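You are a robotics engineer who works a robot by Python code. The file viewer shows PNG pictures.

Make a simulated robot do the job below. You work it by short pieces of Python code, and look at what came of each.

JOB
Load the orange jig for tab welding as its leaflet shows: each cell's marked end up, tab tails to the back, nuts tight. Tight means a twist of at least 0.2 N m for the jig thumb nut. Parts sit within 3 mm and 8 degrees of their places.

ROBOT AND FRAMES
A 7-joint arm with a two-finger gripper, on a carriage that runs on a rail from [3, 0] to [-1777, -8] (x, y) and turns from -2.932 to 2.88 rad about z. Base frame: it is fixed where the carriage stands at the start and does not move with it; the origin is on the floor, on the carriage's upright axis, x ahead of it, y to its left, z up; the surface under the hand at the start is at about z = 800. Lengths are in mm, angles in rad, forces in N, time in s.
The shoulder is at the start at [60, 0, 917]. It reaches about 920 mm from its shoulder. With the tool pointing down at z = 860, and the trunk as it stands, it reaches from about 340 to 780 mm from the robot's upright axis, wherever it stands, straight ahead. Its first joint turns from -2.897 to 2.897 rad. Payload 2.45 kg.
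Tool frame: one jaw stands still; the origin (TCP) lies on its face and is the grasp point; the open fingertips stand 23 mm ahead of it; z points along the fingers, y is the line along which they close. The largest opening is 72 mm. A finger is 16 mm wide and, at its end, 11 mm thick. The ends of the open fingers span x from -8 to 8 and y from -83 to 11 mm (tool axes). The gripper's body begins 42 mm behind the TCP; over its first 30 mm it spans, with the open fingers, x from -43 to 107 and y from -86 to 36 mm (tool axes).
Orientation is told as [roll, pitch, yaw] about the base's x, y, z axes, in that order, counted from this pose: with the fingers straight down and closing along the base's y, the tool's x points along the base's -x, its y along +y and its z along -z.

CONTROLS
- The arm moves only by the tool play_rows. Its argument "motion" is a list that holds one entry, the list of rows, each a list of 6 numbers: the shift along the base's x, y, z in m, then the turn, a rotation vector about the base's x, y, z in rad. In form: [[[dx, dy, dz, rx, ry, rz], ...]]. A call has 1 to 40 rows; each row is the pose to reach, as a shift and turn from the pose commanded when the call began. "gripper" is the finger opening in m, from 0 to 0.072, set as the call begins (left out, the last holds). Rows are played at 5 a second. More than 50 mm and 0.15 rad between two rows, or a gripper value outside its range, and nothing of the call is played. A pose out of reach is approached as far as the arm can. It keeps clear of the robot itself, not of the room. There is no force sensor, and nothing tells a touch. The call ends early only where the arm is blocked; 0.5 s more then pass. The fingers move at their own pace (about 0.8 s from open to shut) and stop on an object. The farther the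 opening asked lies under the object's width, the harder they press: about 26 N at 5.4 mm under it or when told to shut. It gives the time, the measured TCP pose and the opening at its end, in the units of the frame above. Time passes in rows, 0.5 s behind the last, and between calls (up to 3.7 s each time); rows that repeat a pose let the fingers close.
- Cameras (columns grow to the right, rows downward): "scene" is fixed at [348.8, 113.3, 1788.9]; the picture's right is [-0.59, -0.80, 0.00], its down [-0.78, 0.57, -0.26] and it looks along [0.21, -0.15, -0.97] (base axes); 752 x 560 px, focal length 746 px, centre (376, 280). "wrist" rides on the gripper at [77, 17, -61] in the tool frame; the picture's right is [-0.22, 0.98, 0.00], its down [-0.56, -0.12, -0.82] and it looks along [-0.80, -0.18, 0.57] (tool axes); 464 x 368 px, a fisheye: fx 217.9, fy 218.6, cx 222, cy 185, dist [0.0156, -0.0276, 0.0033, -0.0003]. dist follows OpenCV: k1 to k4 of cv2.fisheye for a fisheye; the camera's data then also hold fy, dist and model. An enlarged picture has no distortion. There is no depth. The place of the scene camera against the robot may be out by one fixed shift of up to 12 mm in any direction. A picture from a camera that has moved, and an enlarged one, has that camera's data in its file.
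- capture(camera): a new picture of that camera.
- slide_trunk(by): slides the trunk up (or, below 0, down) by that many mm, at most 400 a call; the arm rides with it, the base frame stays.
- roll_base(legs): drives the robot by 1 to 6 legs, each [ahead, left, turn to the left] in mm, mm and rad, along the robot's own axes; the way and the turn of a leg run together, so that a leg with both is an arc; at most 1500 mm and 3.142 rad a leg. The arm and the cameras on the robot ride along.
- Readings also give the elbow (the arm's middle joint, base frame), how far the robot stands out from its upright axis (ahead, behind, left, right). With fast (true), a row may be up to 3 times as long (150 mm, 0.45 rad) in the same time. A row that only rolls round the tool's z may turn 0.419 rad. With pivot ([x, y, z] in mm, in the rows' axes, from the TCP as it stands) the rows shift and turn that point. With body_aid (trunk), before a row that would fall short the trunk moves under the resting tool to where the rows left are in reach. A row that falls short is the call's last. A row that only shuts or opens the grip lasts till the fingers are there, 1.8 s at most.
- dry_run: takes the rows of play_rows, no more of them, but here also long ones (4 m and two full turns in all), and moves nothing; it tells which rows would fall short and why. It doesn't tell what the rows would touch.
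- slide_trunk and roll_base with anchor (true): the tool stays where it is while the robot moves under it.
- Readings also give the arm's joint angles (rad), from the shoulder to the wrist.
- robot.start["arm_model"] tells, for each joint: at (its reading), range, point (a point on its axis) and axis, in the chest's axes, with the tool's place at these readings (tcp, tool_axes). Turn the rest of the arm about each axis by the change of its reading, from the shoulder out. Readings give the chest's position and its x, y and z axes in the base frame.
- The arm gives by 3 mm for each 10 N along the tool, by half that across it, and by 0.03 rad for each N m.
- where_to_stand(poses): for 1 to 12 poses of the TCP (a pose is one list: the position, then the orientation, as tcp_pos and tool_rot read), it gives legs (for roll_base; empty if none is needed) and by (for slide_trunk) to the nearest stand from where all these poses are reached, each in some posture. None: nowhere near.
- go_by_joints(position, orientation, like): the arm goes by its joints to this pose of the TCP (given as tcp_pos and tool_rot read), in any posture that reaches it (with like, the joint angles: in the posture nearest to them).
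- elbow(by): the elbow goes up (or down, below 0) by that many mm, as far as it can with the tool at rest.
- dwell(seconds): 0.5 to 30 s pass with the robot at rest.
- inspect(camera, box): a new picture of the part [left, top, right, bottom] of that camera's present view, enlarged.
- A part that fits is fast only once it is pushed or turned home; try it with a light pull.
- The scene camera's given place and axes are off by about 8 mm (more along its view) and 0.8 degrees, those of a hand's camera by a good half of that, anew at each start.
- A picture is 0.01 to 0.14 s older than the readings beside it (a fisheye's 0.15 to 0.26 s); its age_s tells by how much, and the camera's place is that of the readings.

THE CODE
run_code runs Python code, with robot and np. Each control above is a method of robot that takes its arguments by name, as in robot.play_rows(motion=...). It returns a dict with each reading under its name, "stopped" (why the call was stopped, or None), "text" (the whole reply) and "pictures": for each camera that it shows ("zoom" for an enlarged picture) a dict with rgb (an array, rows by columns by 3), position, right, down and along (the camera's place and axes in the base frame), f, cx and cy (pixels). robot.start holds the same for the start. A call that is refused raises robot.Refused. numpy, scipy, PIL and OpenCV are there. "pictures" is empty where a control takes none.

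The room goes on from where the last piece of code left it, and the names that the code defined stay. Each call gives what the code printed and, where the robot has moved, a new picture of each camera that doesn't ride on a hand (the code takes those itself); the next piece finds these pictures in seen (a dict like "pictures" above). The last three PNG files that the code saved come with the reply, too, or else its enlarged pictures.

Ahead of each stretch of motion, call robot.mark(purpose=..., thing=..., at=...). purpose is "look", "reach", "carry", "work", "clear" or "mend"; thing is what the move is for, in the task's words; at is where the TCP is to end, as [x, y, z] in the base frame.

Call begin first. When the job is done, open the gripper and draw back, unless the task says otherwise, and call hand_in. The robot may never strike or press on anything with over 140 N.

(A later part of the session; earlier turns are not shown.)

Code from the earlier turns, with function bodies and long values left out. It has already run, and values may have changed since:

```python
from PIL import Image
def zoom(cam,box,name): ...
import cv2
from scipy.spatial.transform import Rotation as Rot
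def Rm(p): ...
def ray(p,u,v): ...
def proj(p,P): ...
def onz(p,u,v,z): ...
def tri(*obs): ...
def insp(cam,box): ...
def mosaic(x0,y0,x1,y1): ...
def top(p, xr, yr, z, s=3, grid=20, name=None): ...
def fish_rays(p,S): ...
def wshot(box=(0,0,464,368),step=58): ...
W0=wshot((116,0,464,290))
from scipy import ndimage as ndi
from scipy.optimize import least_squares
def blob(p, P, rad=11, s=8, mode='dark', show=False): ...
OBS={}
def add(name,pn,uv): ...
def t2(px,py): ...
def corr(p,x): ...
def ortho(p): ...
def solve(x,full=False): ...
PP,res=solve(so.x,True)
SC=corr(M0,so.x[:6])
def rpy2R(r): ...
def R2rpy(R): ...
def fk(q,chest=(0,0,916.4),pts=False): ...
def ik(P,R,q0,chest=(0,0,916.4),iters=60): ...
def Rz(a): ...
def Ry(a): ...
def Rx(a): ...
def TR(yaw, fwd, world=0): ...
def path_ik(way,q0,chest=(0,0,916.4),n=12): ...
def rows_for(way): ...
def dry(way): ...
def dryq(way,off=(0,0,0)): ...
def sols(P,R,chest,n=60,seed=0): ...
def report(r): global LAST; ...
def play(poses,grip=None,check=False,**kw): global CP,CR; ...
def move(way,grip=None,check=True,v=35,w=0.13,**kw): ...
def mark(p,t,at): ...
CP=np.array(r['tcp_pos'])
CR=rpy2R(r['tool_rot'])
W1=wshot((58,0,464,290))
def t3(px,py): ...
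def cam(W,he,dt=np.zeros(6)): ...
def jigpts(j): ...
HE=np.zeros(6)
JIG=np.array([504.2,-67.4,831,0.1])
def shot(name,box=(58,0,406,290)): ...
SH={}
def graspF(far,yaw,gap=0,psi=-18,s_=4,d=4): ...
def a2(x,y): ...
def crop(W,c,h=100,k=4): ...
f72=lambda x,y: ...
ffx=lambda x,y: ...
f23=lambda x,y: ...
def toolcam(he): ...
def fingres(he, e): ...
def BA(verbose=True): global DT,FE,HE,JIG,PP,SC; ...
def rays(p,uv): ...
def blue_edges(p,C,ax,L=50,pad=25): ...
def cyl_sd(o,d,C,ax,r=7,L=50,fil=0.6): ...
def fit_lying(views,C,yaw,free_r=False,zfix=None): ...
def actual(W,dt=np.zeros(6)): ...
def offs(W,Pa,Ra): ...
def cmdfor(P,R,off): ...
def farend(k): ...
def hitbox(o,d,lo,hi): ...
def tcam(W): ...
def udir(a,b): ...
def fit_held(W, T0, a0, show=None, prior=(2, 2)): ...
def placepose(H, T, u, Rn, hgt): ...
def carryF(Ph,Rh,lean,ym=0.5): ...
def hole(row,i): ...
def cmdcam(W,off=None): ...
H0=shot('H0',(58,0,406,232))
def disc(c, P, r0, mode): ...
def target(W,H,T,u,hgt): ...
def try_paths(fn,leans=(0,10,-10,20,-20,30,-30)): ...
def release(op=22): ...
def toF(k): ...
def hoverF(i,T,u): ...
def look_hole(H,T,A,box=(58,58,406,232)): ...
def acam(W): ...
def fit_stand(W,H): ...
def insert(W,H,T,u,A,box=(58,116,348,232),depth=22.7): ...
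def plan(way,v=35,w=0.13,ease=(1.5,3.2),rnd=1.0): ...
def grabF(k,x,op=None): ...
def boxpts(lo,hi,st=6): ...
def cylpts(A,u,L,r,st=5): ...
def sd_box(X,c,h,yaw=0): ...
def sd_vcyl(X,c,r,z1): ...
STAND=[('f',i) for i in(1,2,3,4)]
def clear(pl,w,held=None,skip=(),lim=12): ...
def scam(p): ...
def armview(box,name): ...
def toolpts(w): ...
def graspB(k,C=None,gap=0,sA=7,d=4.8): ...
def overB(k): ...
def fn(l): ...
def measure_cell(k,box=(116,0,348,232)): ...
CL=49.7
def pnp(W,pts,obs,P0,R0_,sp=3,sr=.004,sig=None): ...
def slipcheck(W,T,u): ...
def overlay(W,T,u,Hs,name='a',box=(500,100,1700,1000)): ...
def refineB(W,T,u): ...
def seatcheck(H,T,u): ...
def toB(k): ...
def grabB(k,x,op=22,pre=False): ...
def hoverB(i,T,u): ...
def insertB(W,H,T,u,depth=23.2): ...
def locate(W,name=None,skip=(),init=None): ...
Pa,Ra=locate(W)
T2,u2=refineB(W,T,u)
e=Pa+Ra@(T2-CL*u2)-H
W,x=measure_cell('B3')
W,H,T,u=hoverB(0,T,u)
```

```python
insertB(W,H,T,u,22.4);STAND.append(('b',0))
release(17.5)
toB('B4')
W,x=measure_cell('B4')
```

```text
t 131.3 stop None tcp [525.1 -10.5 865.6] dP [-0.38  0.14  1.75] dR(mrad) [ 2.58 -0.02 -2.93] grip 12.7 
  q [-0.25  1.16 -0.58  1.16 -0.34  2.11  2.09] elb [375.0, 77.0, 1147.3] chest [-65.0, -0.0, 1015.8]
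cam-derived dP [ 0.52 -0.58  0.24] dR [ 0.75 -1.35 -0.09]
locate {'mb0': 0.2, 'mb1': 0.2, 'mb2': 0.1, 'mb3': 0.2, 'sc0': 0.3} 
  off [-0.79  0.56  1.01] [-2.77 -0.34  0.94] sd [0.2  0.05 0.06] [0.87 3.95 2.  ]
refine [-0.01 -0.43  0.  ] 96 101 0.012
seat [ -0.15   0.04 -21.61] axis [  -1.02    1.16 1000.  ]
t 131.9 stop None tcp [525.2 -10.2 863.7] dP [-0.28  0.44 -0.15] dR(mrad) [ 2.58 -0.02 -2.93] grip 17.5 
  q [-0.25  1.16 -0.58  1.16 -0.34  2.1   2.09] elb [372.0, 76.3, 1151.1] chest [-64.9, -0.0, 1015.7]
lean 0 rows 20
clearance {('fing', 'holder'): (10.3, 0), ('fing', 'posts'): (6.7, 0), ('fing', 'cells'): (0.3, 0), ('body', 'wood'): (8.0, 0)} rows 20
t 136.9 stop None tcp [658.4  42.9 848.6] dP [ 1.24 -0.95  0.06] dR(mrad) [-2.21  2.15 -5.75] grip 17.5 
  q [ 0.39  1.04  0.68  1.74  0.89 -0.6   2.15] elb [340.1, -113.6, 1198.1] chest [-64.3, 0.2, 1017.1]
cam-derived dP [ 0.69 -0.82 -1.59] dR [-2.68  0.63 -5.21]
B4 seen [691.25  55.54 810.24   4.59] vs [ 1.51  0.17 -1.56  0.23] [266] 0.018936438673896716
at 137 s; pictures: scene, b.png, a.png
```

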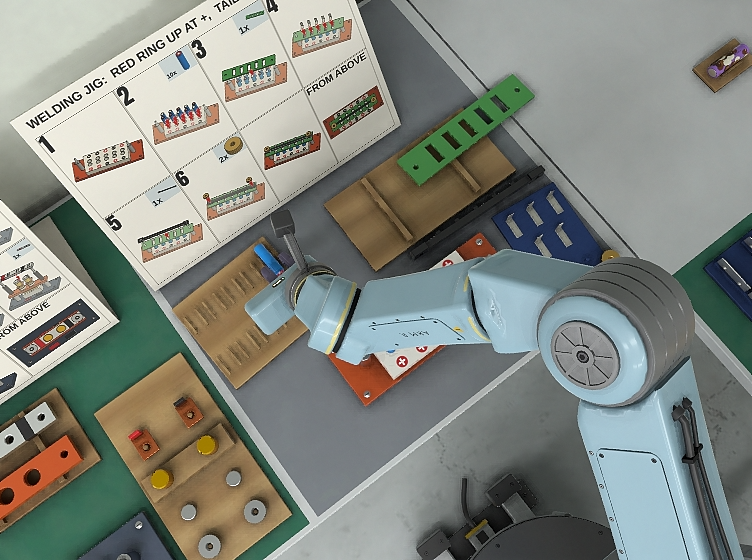

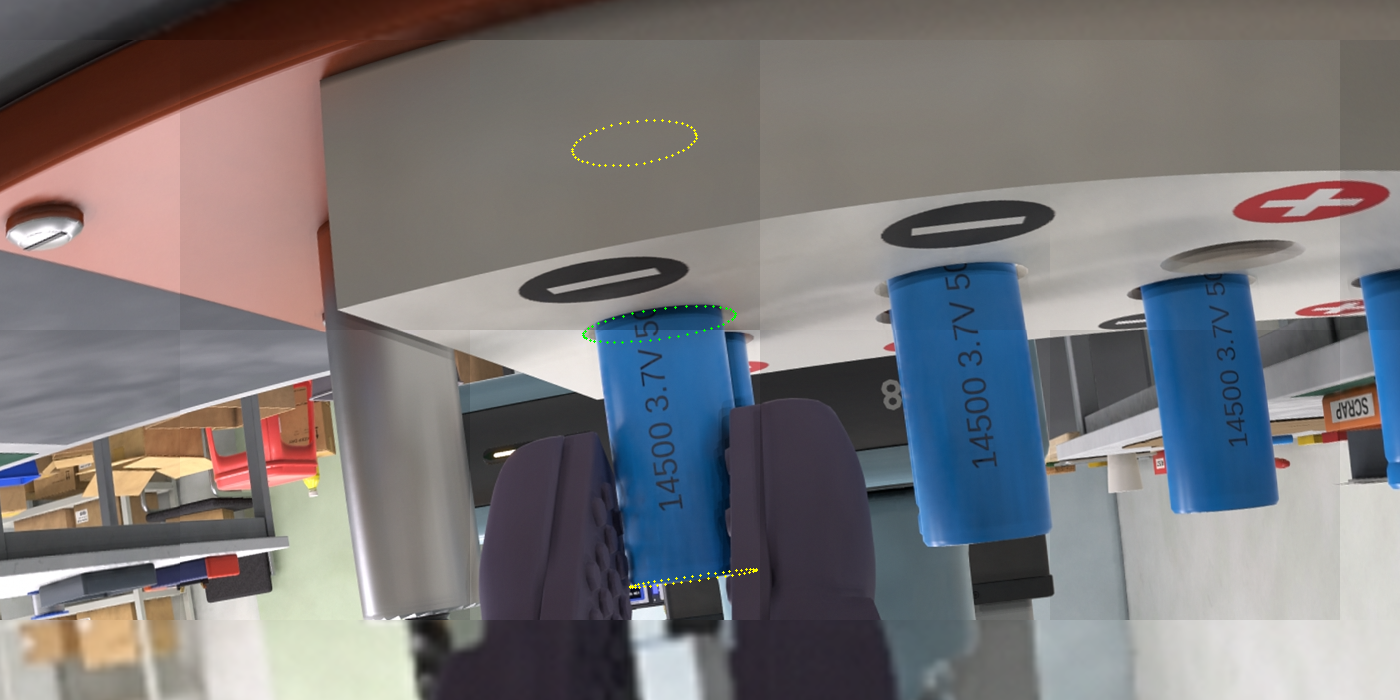

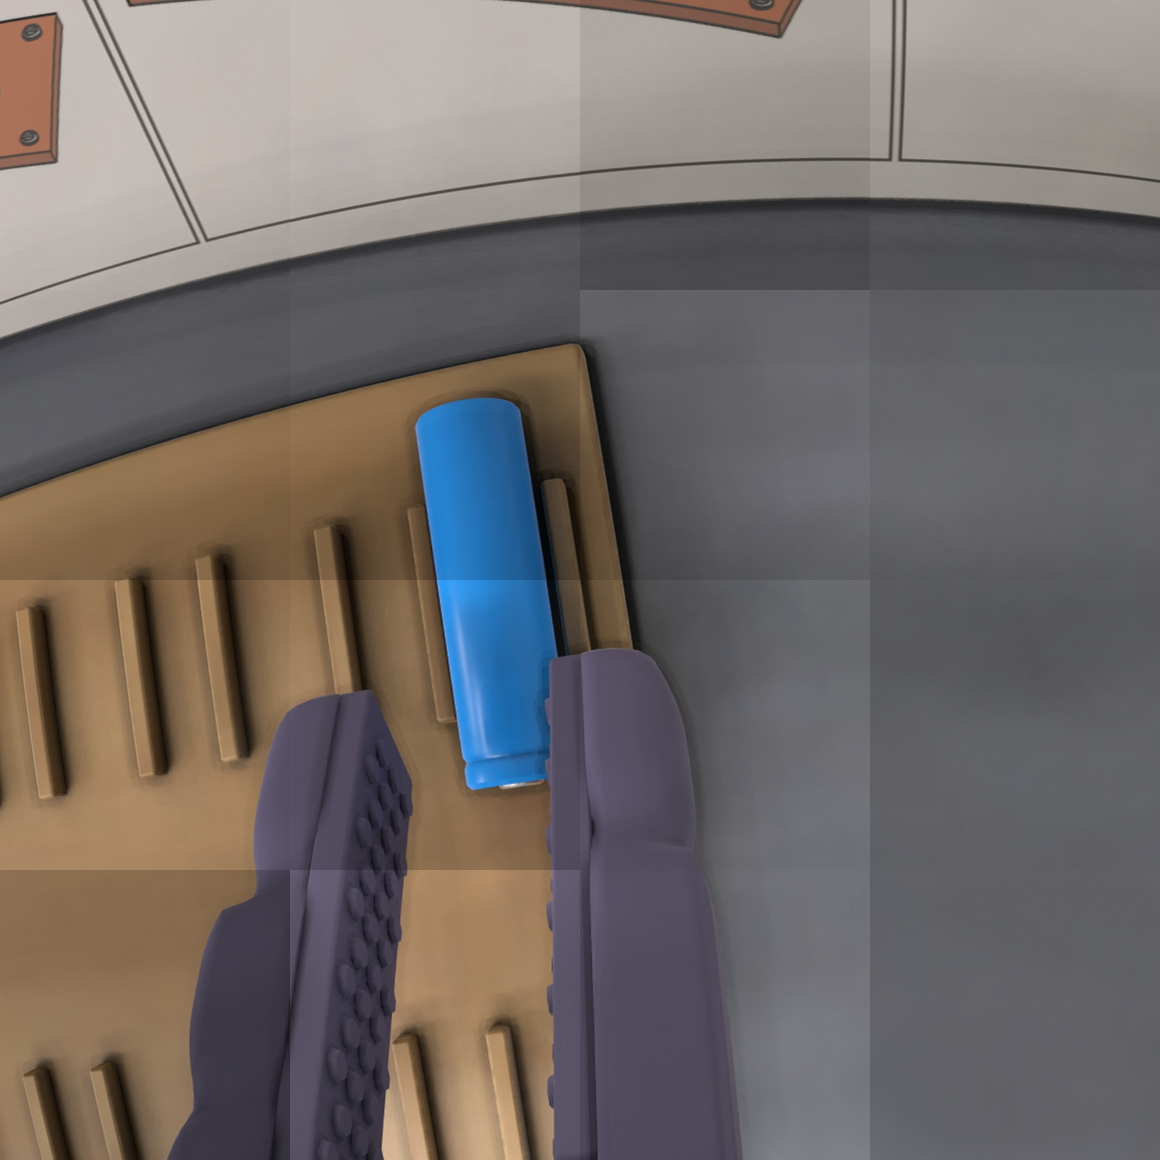

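```python
T,u=grabB('B4',x);u[1]=-0.004;u/=np.linalg.norm(u)
W,H,T,u=hoverB(2,T,u)
```

```text
t 138.2 stop None tcp [663.9  46.4 829.9] dP [1.37 0.48 2.36] dR(mrad) [-0.48 -2.74 -7.29] grip 21.6 
  q [ 0.38  1.09  0.68  1.71  0.86 -0.62  2.17] elb [351.4, -112.3, 1178.7] chest [-64.6, 0.2, 1017.3]
t 139.1 stop None tcp [662.6  47.6 829.6] dP [0.07 1.68 2.06] dR(mrad) [-0.25 -5.73 -1.29] grip 12.9 
  q [ 0.38  1.09  0.69  1.71  0.85 -0.62  2.17] elb [352.6, -114.7, 1179.7] chest [-64.7, 0.3, 1017.2]
cam-derived dP [0.41 0.1  0.88] dR [-2.67 -2.63 -3.39]
held [  -9.98   -6.86   15.41 -133.35    0.28] sd [0.35 0.12 0.39 0.69 0.17] n 424 med 0.029
lean 0 rows 20
clearance {('fing', 'table'): (7.7, 0), ('fing', 'tray'): (-0.5, 0), ('held', 'table'): (4.5, 0), ('held', 'holder'): (3.2, 19), ('held', 'tray'): (-3.7, 0), ('held', 'cells'): (4.7, 19)} rows 20
t 144.0 stop None tcp [528.2 -75.8 889.3] dP [ 0.65 -1.17  0.02] dR(mrad) [ 2.52  2.35 -0.11] grip 12.9 
  q [-0.12  1.13 -0.53  1.11 -0.48  2.16  2.01] elb [376.0, 28.4, 1162.8] chest [-64.2, 0.3, 1016.6]
cam-derived dP [ 0.41 -0.45 -0.44] dR [-0.01  3.79  1.06]
locate {'mb0': 0.2, 'mb1': 0.3, 'mb2': 0.1, 'mb3': 0.4, 'mb4': 0.3} 
  off [-0.77 -0.5   2.45] [ 2.07  1.6  -1.74] sd [0.25 0.08 0.05] [0.98 3.99 1.62]
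refine [-0.05 -0.58  0.14] 274 279 0.017
bottom-hole [ 0.16 -1.02  6.13] axis [  1.57   4.13 999.99]
at 144 s; pictures: scene, b.png, a.png
```

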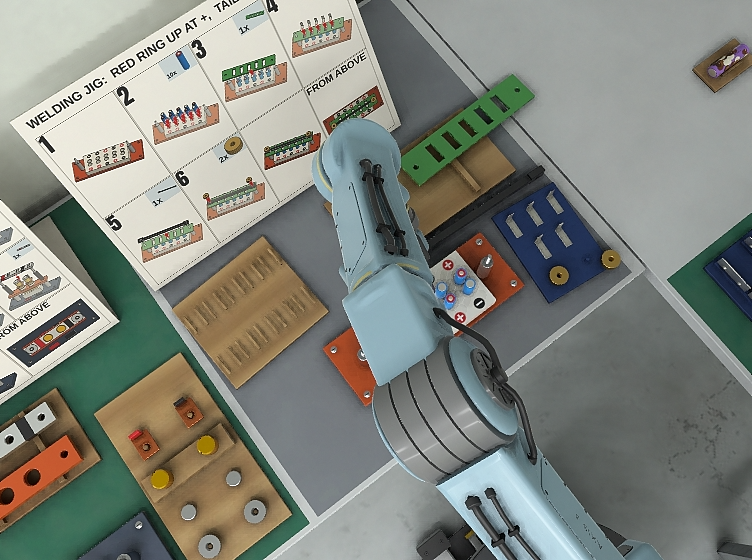

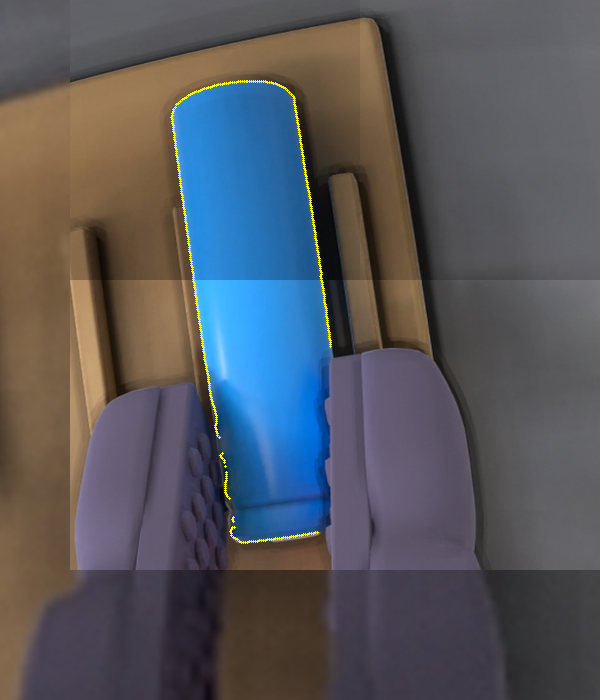

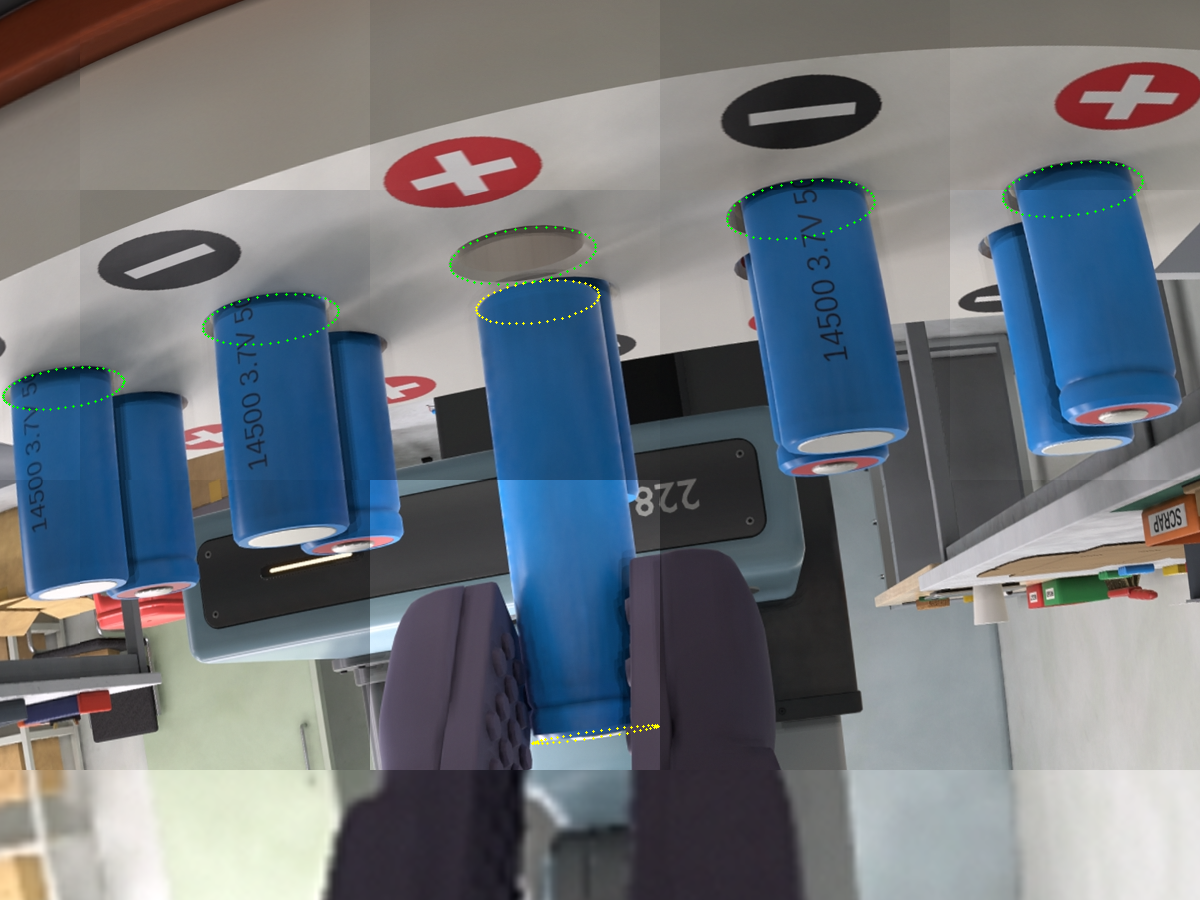

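```python
insertB(W,H,T,u,21.5);STAND.append(('b',2))
release(17.5)
cH=acam(H0);c0=cam(W0,HE,DT['W0']);c1=cam(W1,HE,DT['W1'])
def tt(name,h0):
    obs=[(cH,*a2(*h0))]+[({'M0':SC,'W0':c0,'W1':c1}[k],*uv) for k,uv in OBS.get(name,{}).items()]
    P,e=tri(*obs);print(name,P,np.round(e,2));return P
for n,q in {'phL':(1030,150),'phR':(1652,197),'pcFL':(955,109),'t0n':(1456,752),'t0t':(1458,562),'barRf':(1722,456),'barRn':(1738,487),'studR':(1114,589)}.items(): PP[n]=tt(n,q)
# plate frame
ax=PP['phL']-PP['phR'];print('hole spacing',np.linalg.norm(ax));ax/=np.linalg.norm(ax)
ex=np.cross(ax,[0,0,1]);ex/=np.linalg.norm(ex);RPL=np.array([ex,ax,np.cross(ex,ax)]).T;CPL=(PP['phL']+PP['phR'])/2
print(CPL,Rot.from_matrix(RPL).as_euler('ZXY',degrees=True))
def inframe(p,C,R):
    q=dict(p);q['position']=R.T@(p['position']-C)
    for k in('right','down','along'): q[k]=R.T@p[k]
    return q
Image.fromarray(np.vstack([top(inframe(p,CPL,RPL),(-35,35),(-125,125),0,s=6,grid=10) for p in(SC,cH,c1)])).save('a.png')
```

```text
t 146.0 stop None tcp [525.9 -73.3 863.1] dP [-1.41  0.53  1.45] dR(mrad) [-1.61  3.92 -0.12] grip 12.9 
  q [-0.12  1.17 -0.5   1.11 -0.45  2.1   2.06] elb [379.2, 26.2, 1145.1] chest [-64.6, 0.3, 1017.6]
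cam-derived dP [1.22 0.48 2.08] dR [-4.32  4.22  1.77]
locate {'mb0': 0.3, 'mb1': 0.2, 'mb2': 0.2, 'mb3': 0.2, 'mb4': 0.3} 
  off [-0.92  0.37  1.77] [-2.38  2.06 -1.12] sd [0.15 0.04 0.04] [0.68 4.   1.56]
refine [-0.01 -0.67  0.  ] 93 97 0.013
seat [ -0.18   0.56 -22.2 ] axis [  0.46   6.   999.98]
t 146.6 stop None tcp [528.4 -74.  860.8] dP [ 1.09 -0.17 -0.85] dR(mrad) [-1.63  4.92  0.88] grip 17.4 
  q [-0.12  1.17 -0.5   1.11 -0.44  2.09  2.06] elb [381.6, 27.3, 1143.8] chest [-64.3, 0.3, 1017.4]
phL [ 673.6  -185.23  825.04] [0.3  0.32 0.2  0.12]
phR [ 687.54 -383.79  805.96] [0.24 0.43 0.37 0.25]
pcFL [ 696.87 -169.46  825.73] [0.66 0.82 0.33]
t0n [ 511.53 -238.43  805.21] [0.13 0.09 0.08]
t0t [ 539.69 -241.71  824.53] [0.31 0.41 0.16]
barRf [ 572.61 -330.08  817.23] [0.32 0.11 0.07 0.3 ]
barRn [ 563.64 -329.67  817.4 ] [0.16 0.24 0.15 0.08]
studR [ 500.48 -167.52  884.58] [0.2  0.05 0.18]
hole spacing 199.96137023190693
[ 680.57 -284.51  815.5 ] [4.02 5.48 0.  ]
at 147 s; pictures: scene, b.png, a.png
```

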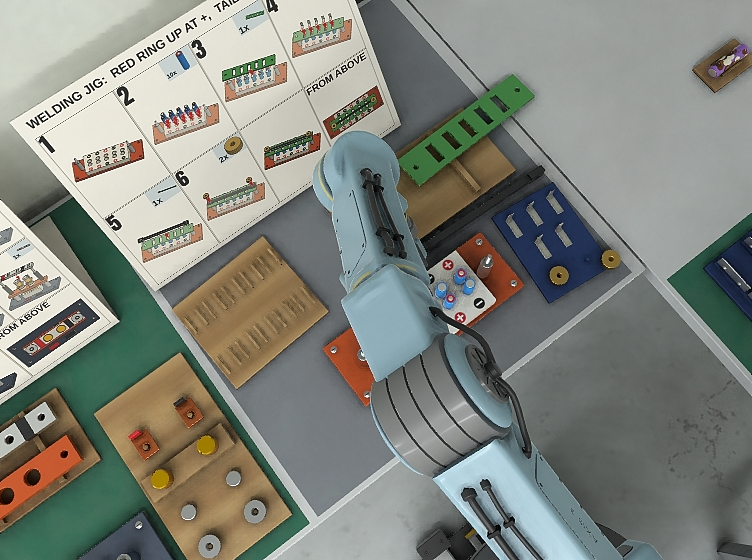

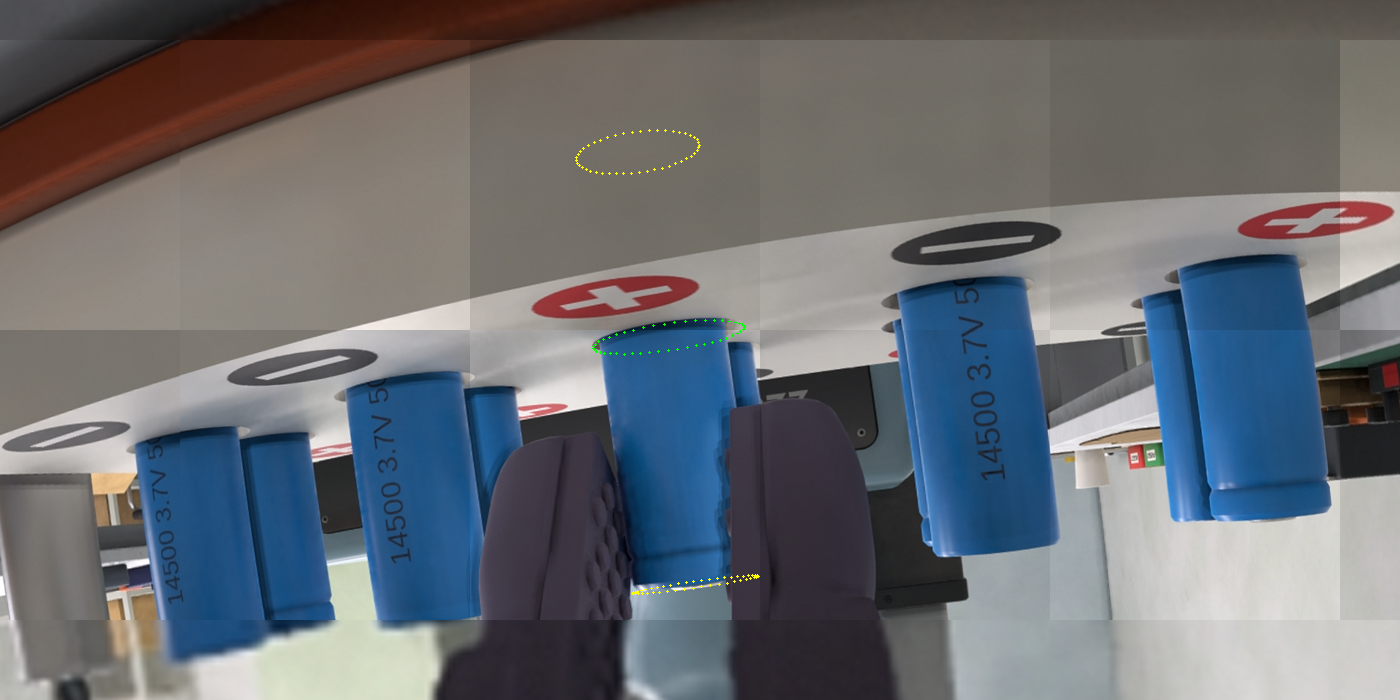

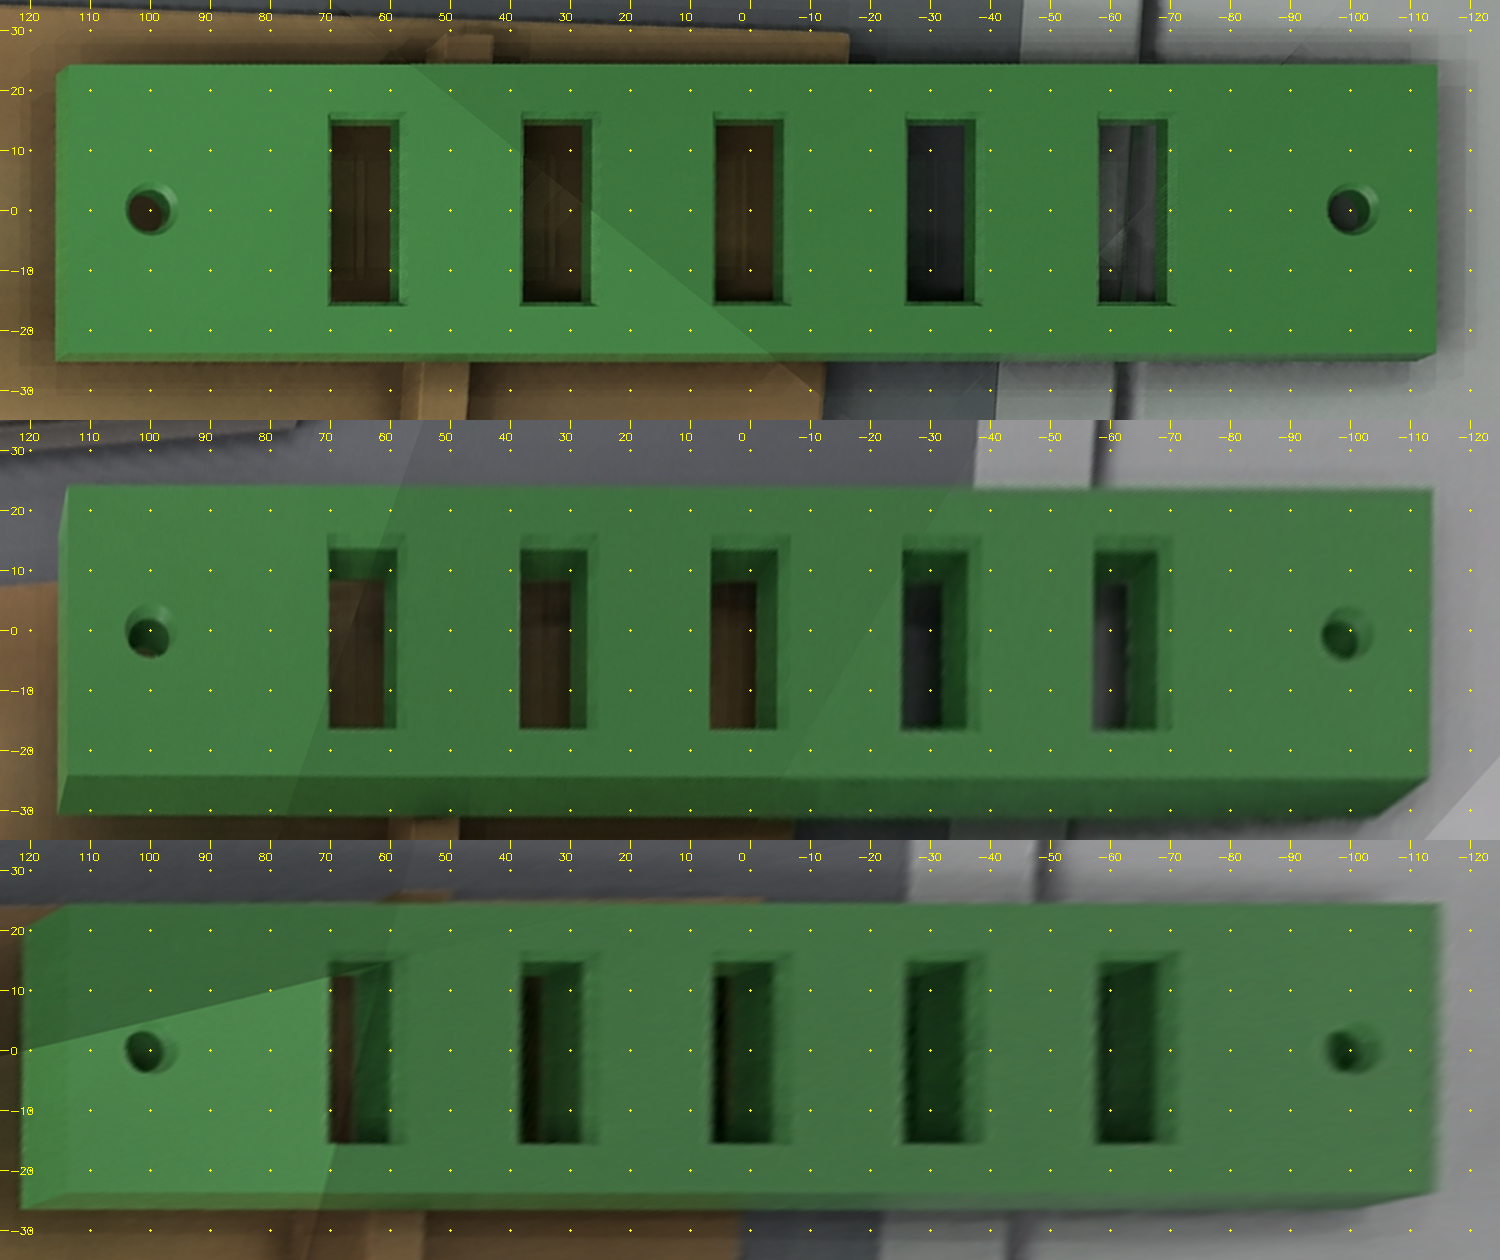

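```python
a=CP+[5,0,5]+CR[:,1]*1.5;b=a+[12,0,42]
Rg=RPL@TR(-90,0)
def graspPlate(C,RP,gap=0,below=2.3):
    R=RP@TR(-90,0);return C+RP@[24+gap,0,-5-below]-R@[0,0,23],R
Pg,Rg=graspPlate(CPL,RPL,gap=4);print(Pg)
mark('reach','green guide plate',Pg)
pl=plan([(a,CR,8),(b,CR,25),(np.array([590,-170,915]),TR(-135,-10))]);o=clear(pl,18)
play(pl,check=True)
r=robot.roll_base(legs=[[62,0,0]]);CP=CP+[62,0,0];report(r);print(r['robot x, y, heading'])
```

```text
[ 708.61 -284.04  831.12]
clearance {('fing', 'holder'): (8.2, 0), ('fing', 'cells'): (-0.4, 0), ('body', 'wood'): (5.2, 0)} rows 13
t 149.5 stop None tcp [ 590.8 -169.7  914.7] dP [ 0.8  0.3 -0.3] dR(mrad) [ 4.32 -4.3   2.55] grip 17.4 
  q [ 0.13  0.96 -0.29  1.16 -0.22  1.44  1.54] elb [340.8, -55.8, 1221.5] chest [-64.3, 0.1, 1017.4]
t 150.7 stop None tcp [ 653.2 -170.8  915.8] dP [ 1.2 -0.8  0.8] dR(mrad) [ 4.27 -0.08  1.18] grip 17.4 
  q [ 0.13  0.96 -0.29  1.16 -0.22  1.44  1.54] elb [404.7, -55.4, 1219.1] chest [-3.3, 0.9, 1017.2]
[-5.2, -2.6, 0.0]
at 151 s; pictures: scene
```

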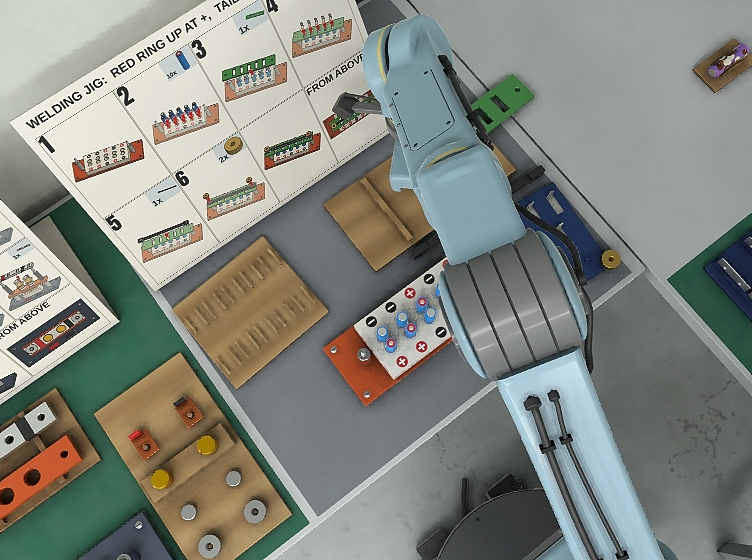

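```python
n=RPL[:,2]
pl=plan([(Pg+n*45+[-8,10,0],Rg),(Pg+n*22,Rg,12)]);o=clear(pl,60,lim=30)
play(pl,grip=60,check=True)
W=shot('P0',(58,0,406,232));c=cmdcam(W)
Image.fromarray(W['rgb'][0:1160,290:2030]).save('a.png')
top(inframe(c,CPL,RPL),(-45,45),(-125,90),0,s=6,grid=10,name='b');
```

```text
clearance {('fing', 'table'): (28.6, 11), ('fing', 'wood'): (15.4, 11), ('fing', 'plate'): (4.9, 11)} rows 12
t 153.2 stop None tcp [ 708.8 -285.5  852.9] dP [ 0.05  0.64 -0.12] dR(mrad) [0.35 1.02 3.78] grip 60.6 
  q [ 0.43  1.28 -0.04  0.6  -0.34  1.56  0.56] elb [421.2, -168.4, 1095.0] chest [-3.1, 0.9, 1017.2]
cam-derived dP [ 0.42 -1.24 -1.45] dR [ 1.76 -2.35  4.34]
at 153 s; pictures: scene, a.png, b.png
```

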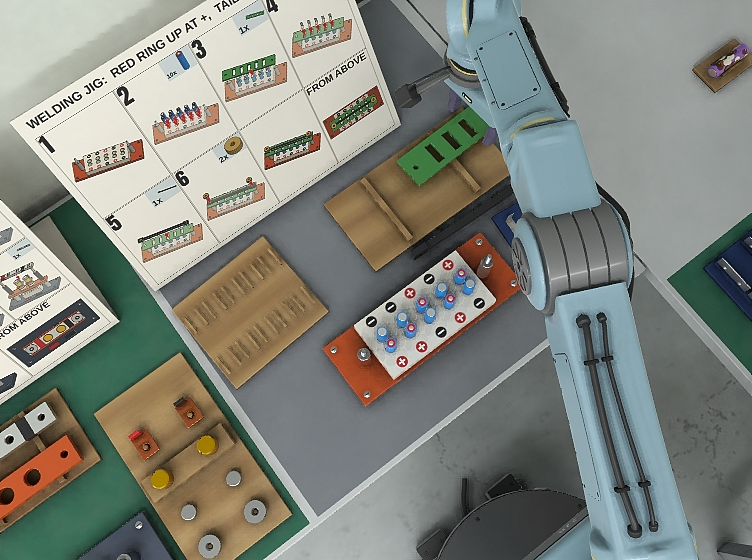

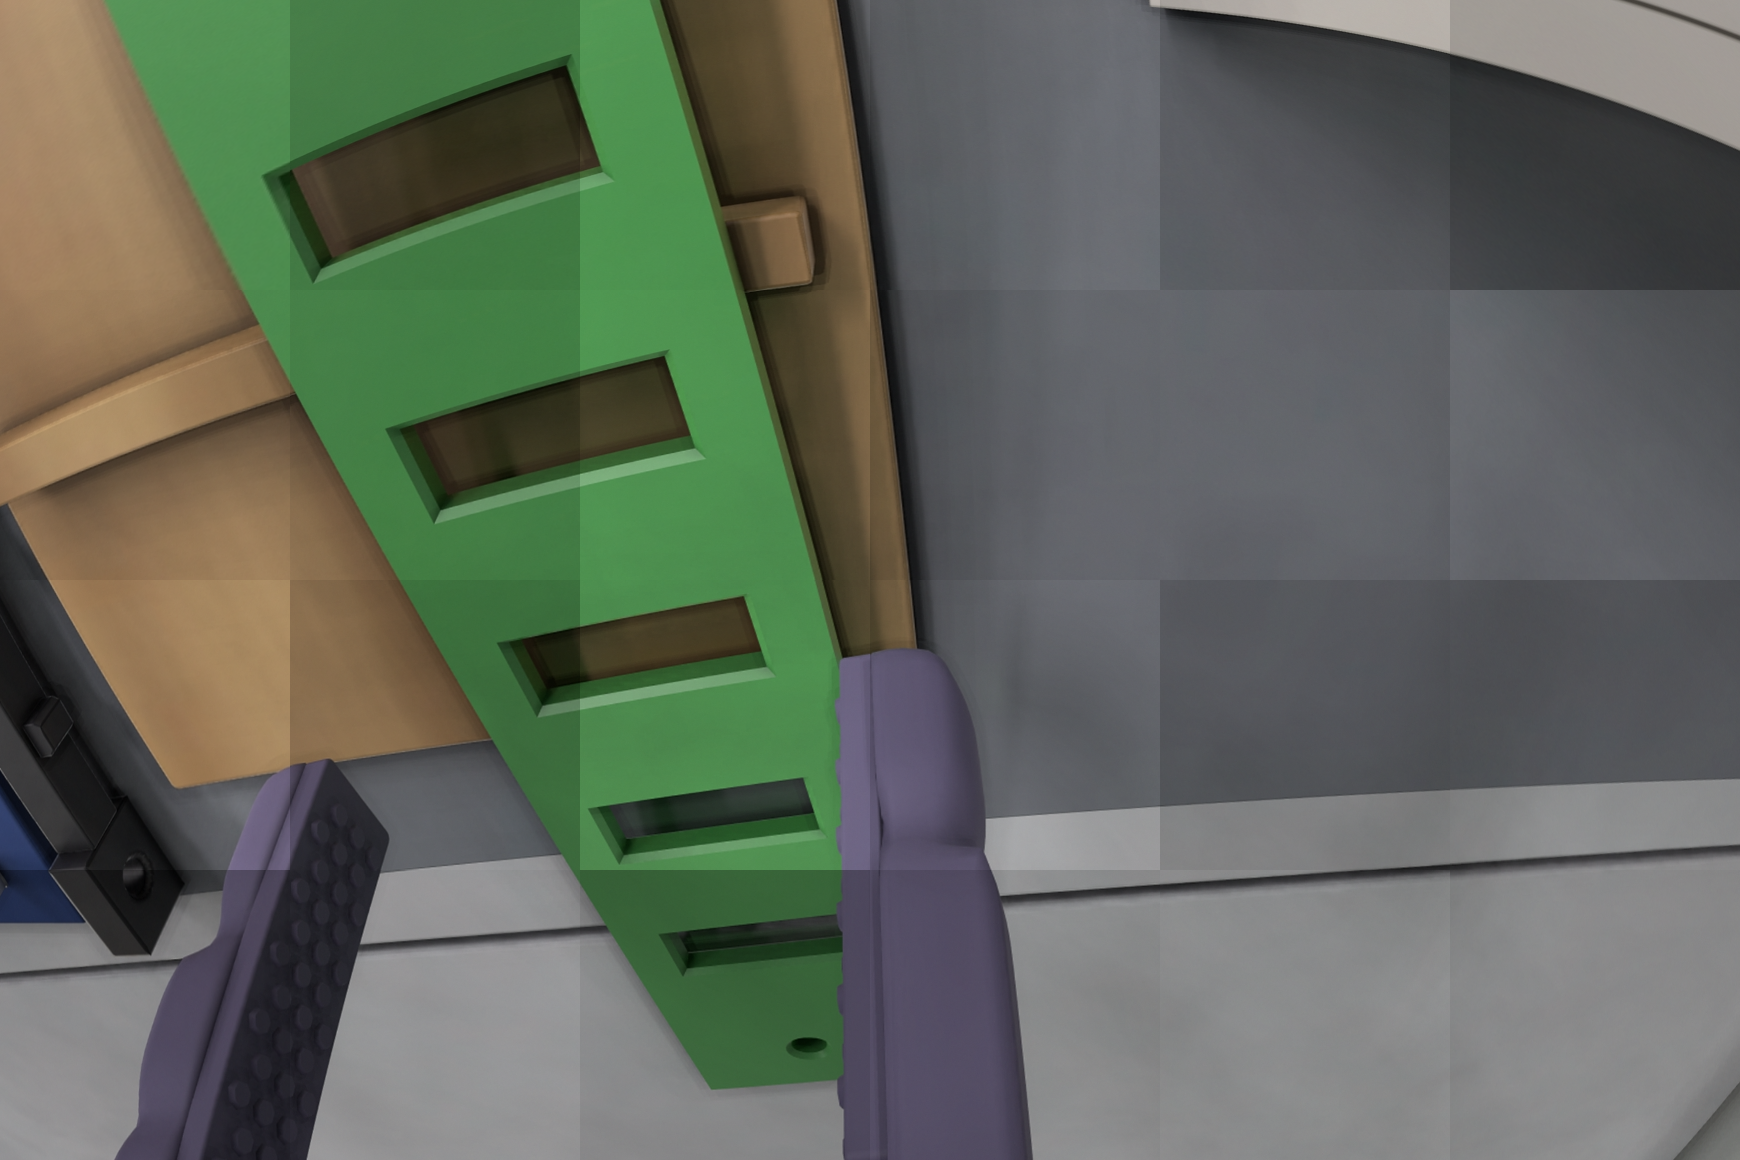

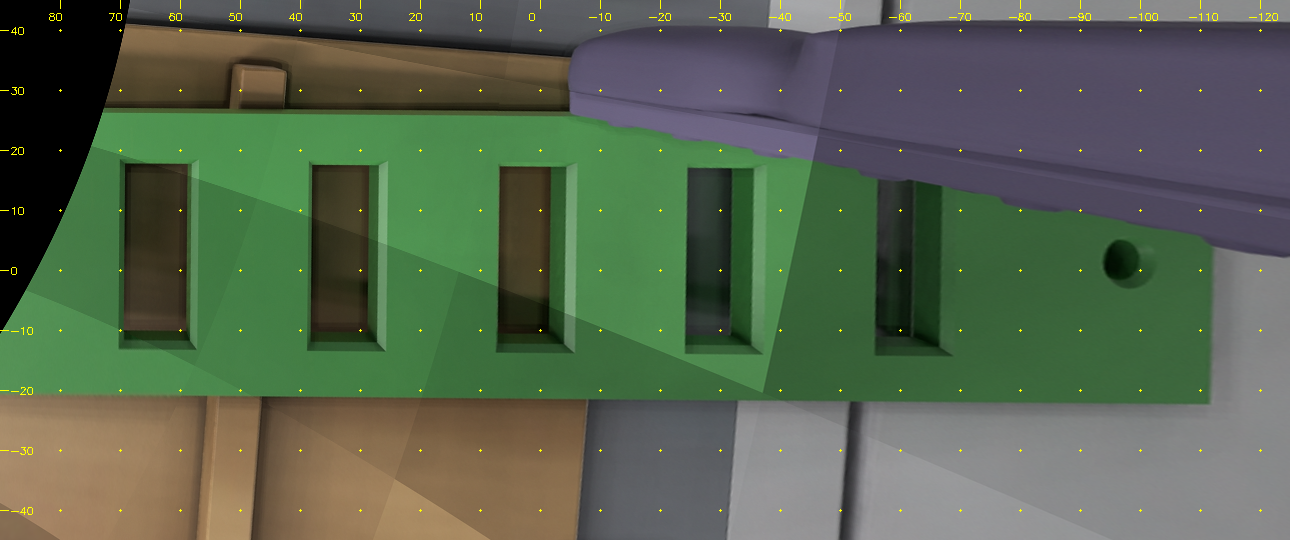

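```python
def pose_fit(views,C,R,extra=(),model=None,prior=(5,.05)):
    # views: list of (cam, model points function or array, uv)
    def f(x):
        Rr=Rot.from_rotvec(x[3:6]).as_matrix()@R;r=[]
        for c,M,uv in views:
            X=M(x[6:]) if callable(M) else np.array(M,float)
            r.append((proj(c,C+x[:3]+X@Rr.T)-uv).ravel())
        return np.r_[np.concatenate(r),x[:3]/prior[0],x[3:6]/prior[1]]
    o=least_squares(f,np.r_[np.zeros(6),extra],loss='soft_l1',f_scale=1.5,x_scale='jac')
    print('pose_fit rms',np.sqrt(np.mean(o.fun[:-6]**2)).round(2),'d',o.x[:3],o.x[3:6]*1000,'extra',o.x[6:])
    return C+o.x[:3],Rot.from_rotvec(o.x[3:6]).as_matrix()@R,o.x[6:]
uv=np.array([a2(*q) for q in[(262,176),(572,56),(614,181),(314,283),(385,429),(669,351),(707,459),(436,523),(497,643),(746,596),(775,676),(538,717),(588,808),(805,778),(826,835),(620,864),(659,935),(683,975),(711,1089)]])
def Mw(e):
    a,b=e;L=[]
    for k in range(4): y=64-32*k;L+=[(-a,y+b,0),(a,y+b,0),(a,y-b,0),(-a,y-b,0)]
    return np.array(L+[(-a,-64+b,0),(-a,-64-b,0),(-24,-114,0)],float)
Cs,Rs,e=pose_fit([(c,Mw,uv)],CPL,RPL,(16,6.5))
WA,WB=e
def seg(a,b,st=2.,m=1.):
    a=np.array(a,float);b=np.array(b,float);L=np.linalg.norm(b-a);t=(b-a)/L
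    s_=np.arange(m,L-m+1e-6,st);return np.c_[a+s_[:,None]*t,np.tile(t,(len(s_),1))]
def circ(c,r,n=36,e1=(1,0,0),e2=(0,1,0)):
    a=np.linspace(0,2*np.pi,n,endpoint=False)[:,None];e1=np.array(e1,float);e2=np.array(e2,float)
    return np.c_[np.array(c)+r*(np.cos(a)*e1+np.sin(a)*e2),-np.sin(a)*e1+np.cos(a)*e2]
def occl(W,c,X):
    # points hidden by the fingers or the hand (c is any camera made from W)
    ct=tcam(W);Y=(X-c['position'])@Rm(c).T@Rm(ct);L=np.linalg.norm(Y,axis=1);d=Y/L[:,None];o=ct['position'];w=W['grip'];h=np.full(len(X),np.inf)
    for lo,hi in[([-8.7,-.6,-42],[8.7,13.5,23.7]),([-10,-.6,-42],[10,17,3]),([-8.7,-w-13,-42],[8.7,-w+.6,23.7]),([-10,-w-18,-42],[10,-w+.6,3]),([-25,-88,-80],[25,38,-41])]:
        h=np.minimum(h,hitbox(o,d,lo,hi))
    return h<L-0.5
def edge_fit(views,C,R,spans=(10,5,3),prior=(3,.03),feat=None,thr=2.0,dbg=None,free=None):
    # views: (W or None, cam, model rows [x,y,z,tx,ty,tz])
    x=np.zeros(6);pr=np.r_[np.ones(3)*prior[0],np.ones(3)*prior[1]]
    for sp in spans:
        Rr=Rot.from_rotvec(x[3:]).as_matrix()@R;D=[]
        for W,c,M in views:
            X=C+x[:3]+M[:,:3]@Rr.T;uv=proj(c,X);t=proj(c,X+0.2*M[:,3:]@Rr.T)-uv;t/=np.linalg.norm(t,axis=1)[:,None];nn=np.c_[-t[:,1],t[:,0]]
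            Hh,Ww=c['rgb'].shape[:2];ok=(uv[:,0]>15)&(uv[:,1]>15)&(uv[:,0]<Ww-15)&(uv[:,1]<Hh-15)
            if W is not None: ok&=~occl(W,c,X)
            s_=np.arange(-sp-2,sp+2.01,.25);pr_=0
            for a in(-2,-1,0,1,2):
                g=(uv[:,None]+a*t[:,None]+s_[None,:,None]*nn[:,None]).astype(np.float32)
                pr_=pr_+cv2.remap(c['rgb'],g[...,0],g[...,1],cv2.INTER_LINEAR).astype(float)/5
            if feat: pr_=feat(pr_)
            dg=np.linalg.norm(ndi.gaussian_filter1d(pr_,3.2,axis=1,order=1),axis=2)*4
            dg=dg*np.exp(-.5*(s_/sp)**2)[None]**(1 if sp>3 else .3);dg[:,:8]=0;dg[:,-8:]=0
            i=dg.argmax(1);ok&=(dg.max(1)>thr)&(i>8)&(i<len(s_)-9)
            D.append((c,M[ok,:3],(uv+s_[i][:,None]*nn)[ok],nn[ok]))
        def f(y):
            Rr=Rot.from_rotvec(y[3:]).as_matrix()@R
            return np.r_[np.concatenate([((proj(c,C+y[:3]+M@Rr.T)-q)*nn).sum(1)/1.5 for c,M,q,nn in D]),y/pr]
        o=least_squares(f,x,loss='cauchy',f_scale=max(sp/8,.5),x_scale=[1,1,1,.01,.01,.01]);x=o.x
    Rr=Rot.from_rotvec(x[3:]).as_matrix()@R
    sd=np.sqrt(np.diag(np.linalg.inv(o.jac.T@o.jac)))
    print('edge_fit d',x[:3],x[3:]*1000,'sd',sd[:3],sd[3:]*1000,'n',len(o.fun)-6,'med px',(1.5*np.median(np.abs(o.fun[:-6]))).round(2))
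    if dbg:
        for j,(c,M,q,nn) in enumerate(D[:len(dbg)]):
            im=c['rgb'].copy();uu=proj(c,C+x[:3]+M@Rr.T)
            for a in uu: cv2.circle(im,(int(round(a[0]*4)),int(round(a[1]*4))),5,(255,255,0),-1,cv2.LINE_AA,2)
            lo=np.maximum(uu.min(0)-70,0).astype(int);hi=(uu.max(0)+70).astype(int);im=im[lo[1]:hi[1],lo[0]:hi[0]]
            k=min(3,1000/max(im.shape[:2]));Image.fromarray(cv2.resize(im,None,fx=k,fy=k,interpolation=cv2.INTER_CUBIC) if k>1 else im).save(dbg[j]+'.png')
    return C+x[:3],Rr
L=[seg((-24,114,0),(-24,-114,0),3),seg((-24,-114,0),(24,-114,0))]
for k in range(5):
    y=64-32*k;L+=[seg((-WA,y+WB,0),(WA,y+WB,0)),seg((-WA,y-WB,0),(WA,y-WB,0)),seg((-WA,y-WB,0),(-WA,y+WB,0),1.5),seg((WA,y-WB,0),(WA,y+WB,0),1.5)]
MPL=np.vstack(L)
Cs,Rs=edge_fit([(W,c,MPL)],Cs,Rs,spans=(4,3),dbg='a')
print(Cs-CPL,Rot.from_matrix(Rs).as_euler('ZXY',degrees=True))
```

```text
pose_fit rms 1.0 d [ 1.56 -0.44 -1.64] [ 0.66 -3.14 -9.14] extra [16.04  6.58]
edge_fit d [-0.18 -0.06 -0.08] [-2.39 -8.79  0.97] sd [0.12 0.07 0.14] [1.4  5.02 0.95] n 258 med px 0.31
[ 1.38 -0.49 -1.72] [ 3.61  5.33 -0.68]
at 153 s; pictures: a.png
```

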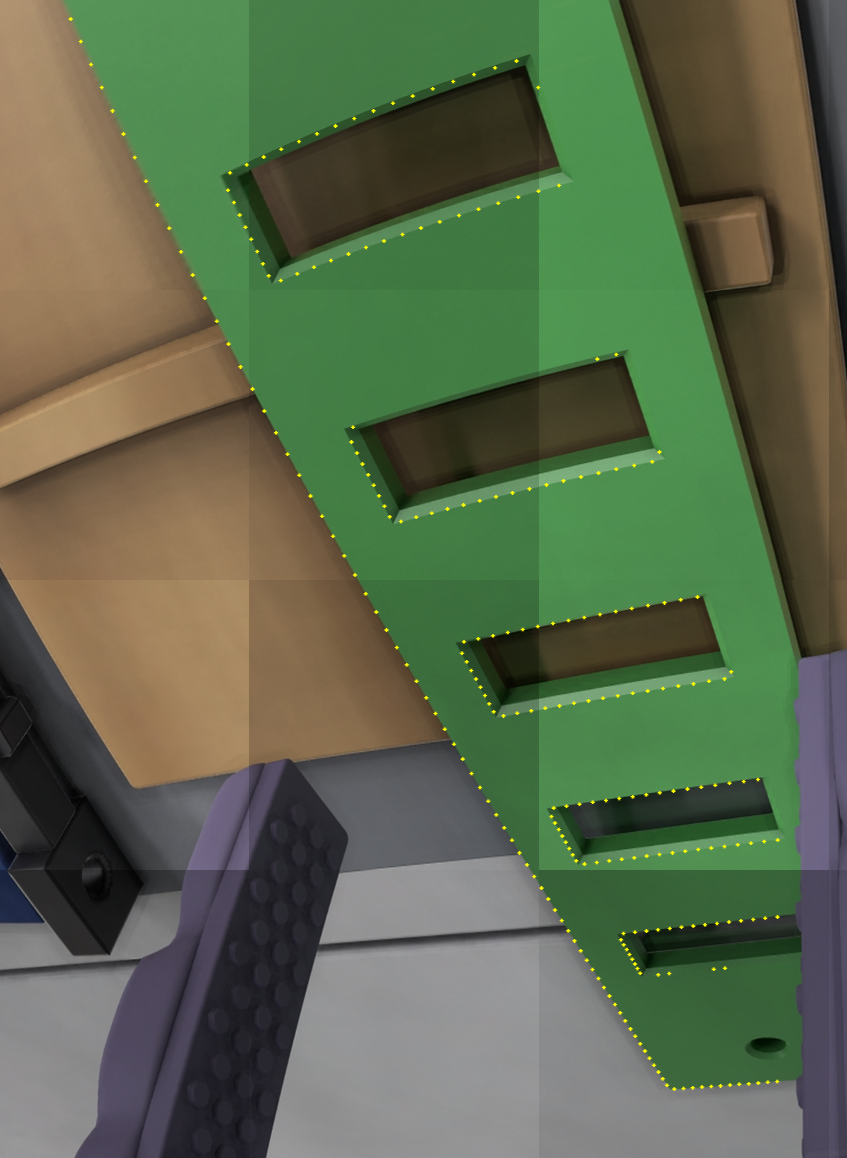

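```python
Rp=Rot.from_euler('ZXY',[3.65,5.4,0],degrees=True).as_matrix();Cp=Cs+[0,0,0.8]
Pg,Rg=graspPlate(Cp,Rp,gap=0.4)
mark('reach','green guide plate',Pg)
move([(Pg+Rp@[2.5,0,10],Rg,10),(Pg,Rg,6)])
play([(CP,CR)],grip=40)
W=shot('P1',(58,0,348,232));ct=tcam(W)
Ch,Rh_=edge_fit([(W,ct,MPL)],Rg.T@(Cp-Pg)+[0,.6,0],Rg.T@Rp,spans=(14,8,4,3),dbg='a')
print(Ch,Rot.from_matrix(TR(-90,0)@Rh_).as_rotvec()*1000)
```

```text
t 154.6 stop None tcp [ 706.8 -285.7  831. ] dP [ 0.4  -0.78  0.79] dR(mrad) [2.75 0.18 2.09] grip 60.6 
  q [ 0.43  1.3  -0.03  0.64 -0.31  1.49  0.59] elb [424.0, -165.1, 1089.4] chest [-3.2, 0.9, 1017.2]
t 155.8 stop None tcp [ 706.6 -286.4  831.8] dP [ 0.2  -1.48  1.59] dR(mrad) [2.75 0.18 2.09] grip 47.6 
  q [ 0.43  1.3  -0.03  0.64 -0.31  1.49  0.59] elb [424.0, -165.1, 1089.4] chest [-3.1, 0.9, 1017.3]
cam-derived dP [ 1.12 -0.13 -0.53] dR [ 3.2  -0.91  1.46]
edge_fit d [ 0.7  -0.76 -0.95] [-18.56  -4.64  -6.28] sd [0.07 0.05 0.08] [2.49 0.91 0.75] n 262 med px 0.25
[  0.7  -24.56  14.75] [ -4.64 -18.56   6.28]
at 156 s; pictures: scene, a.png
```

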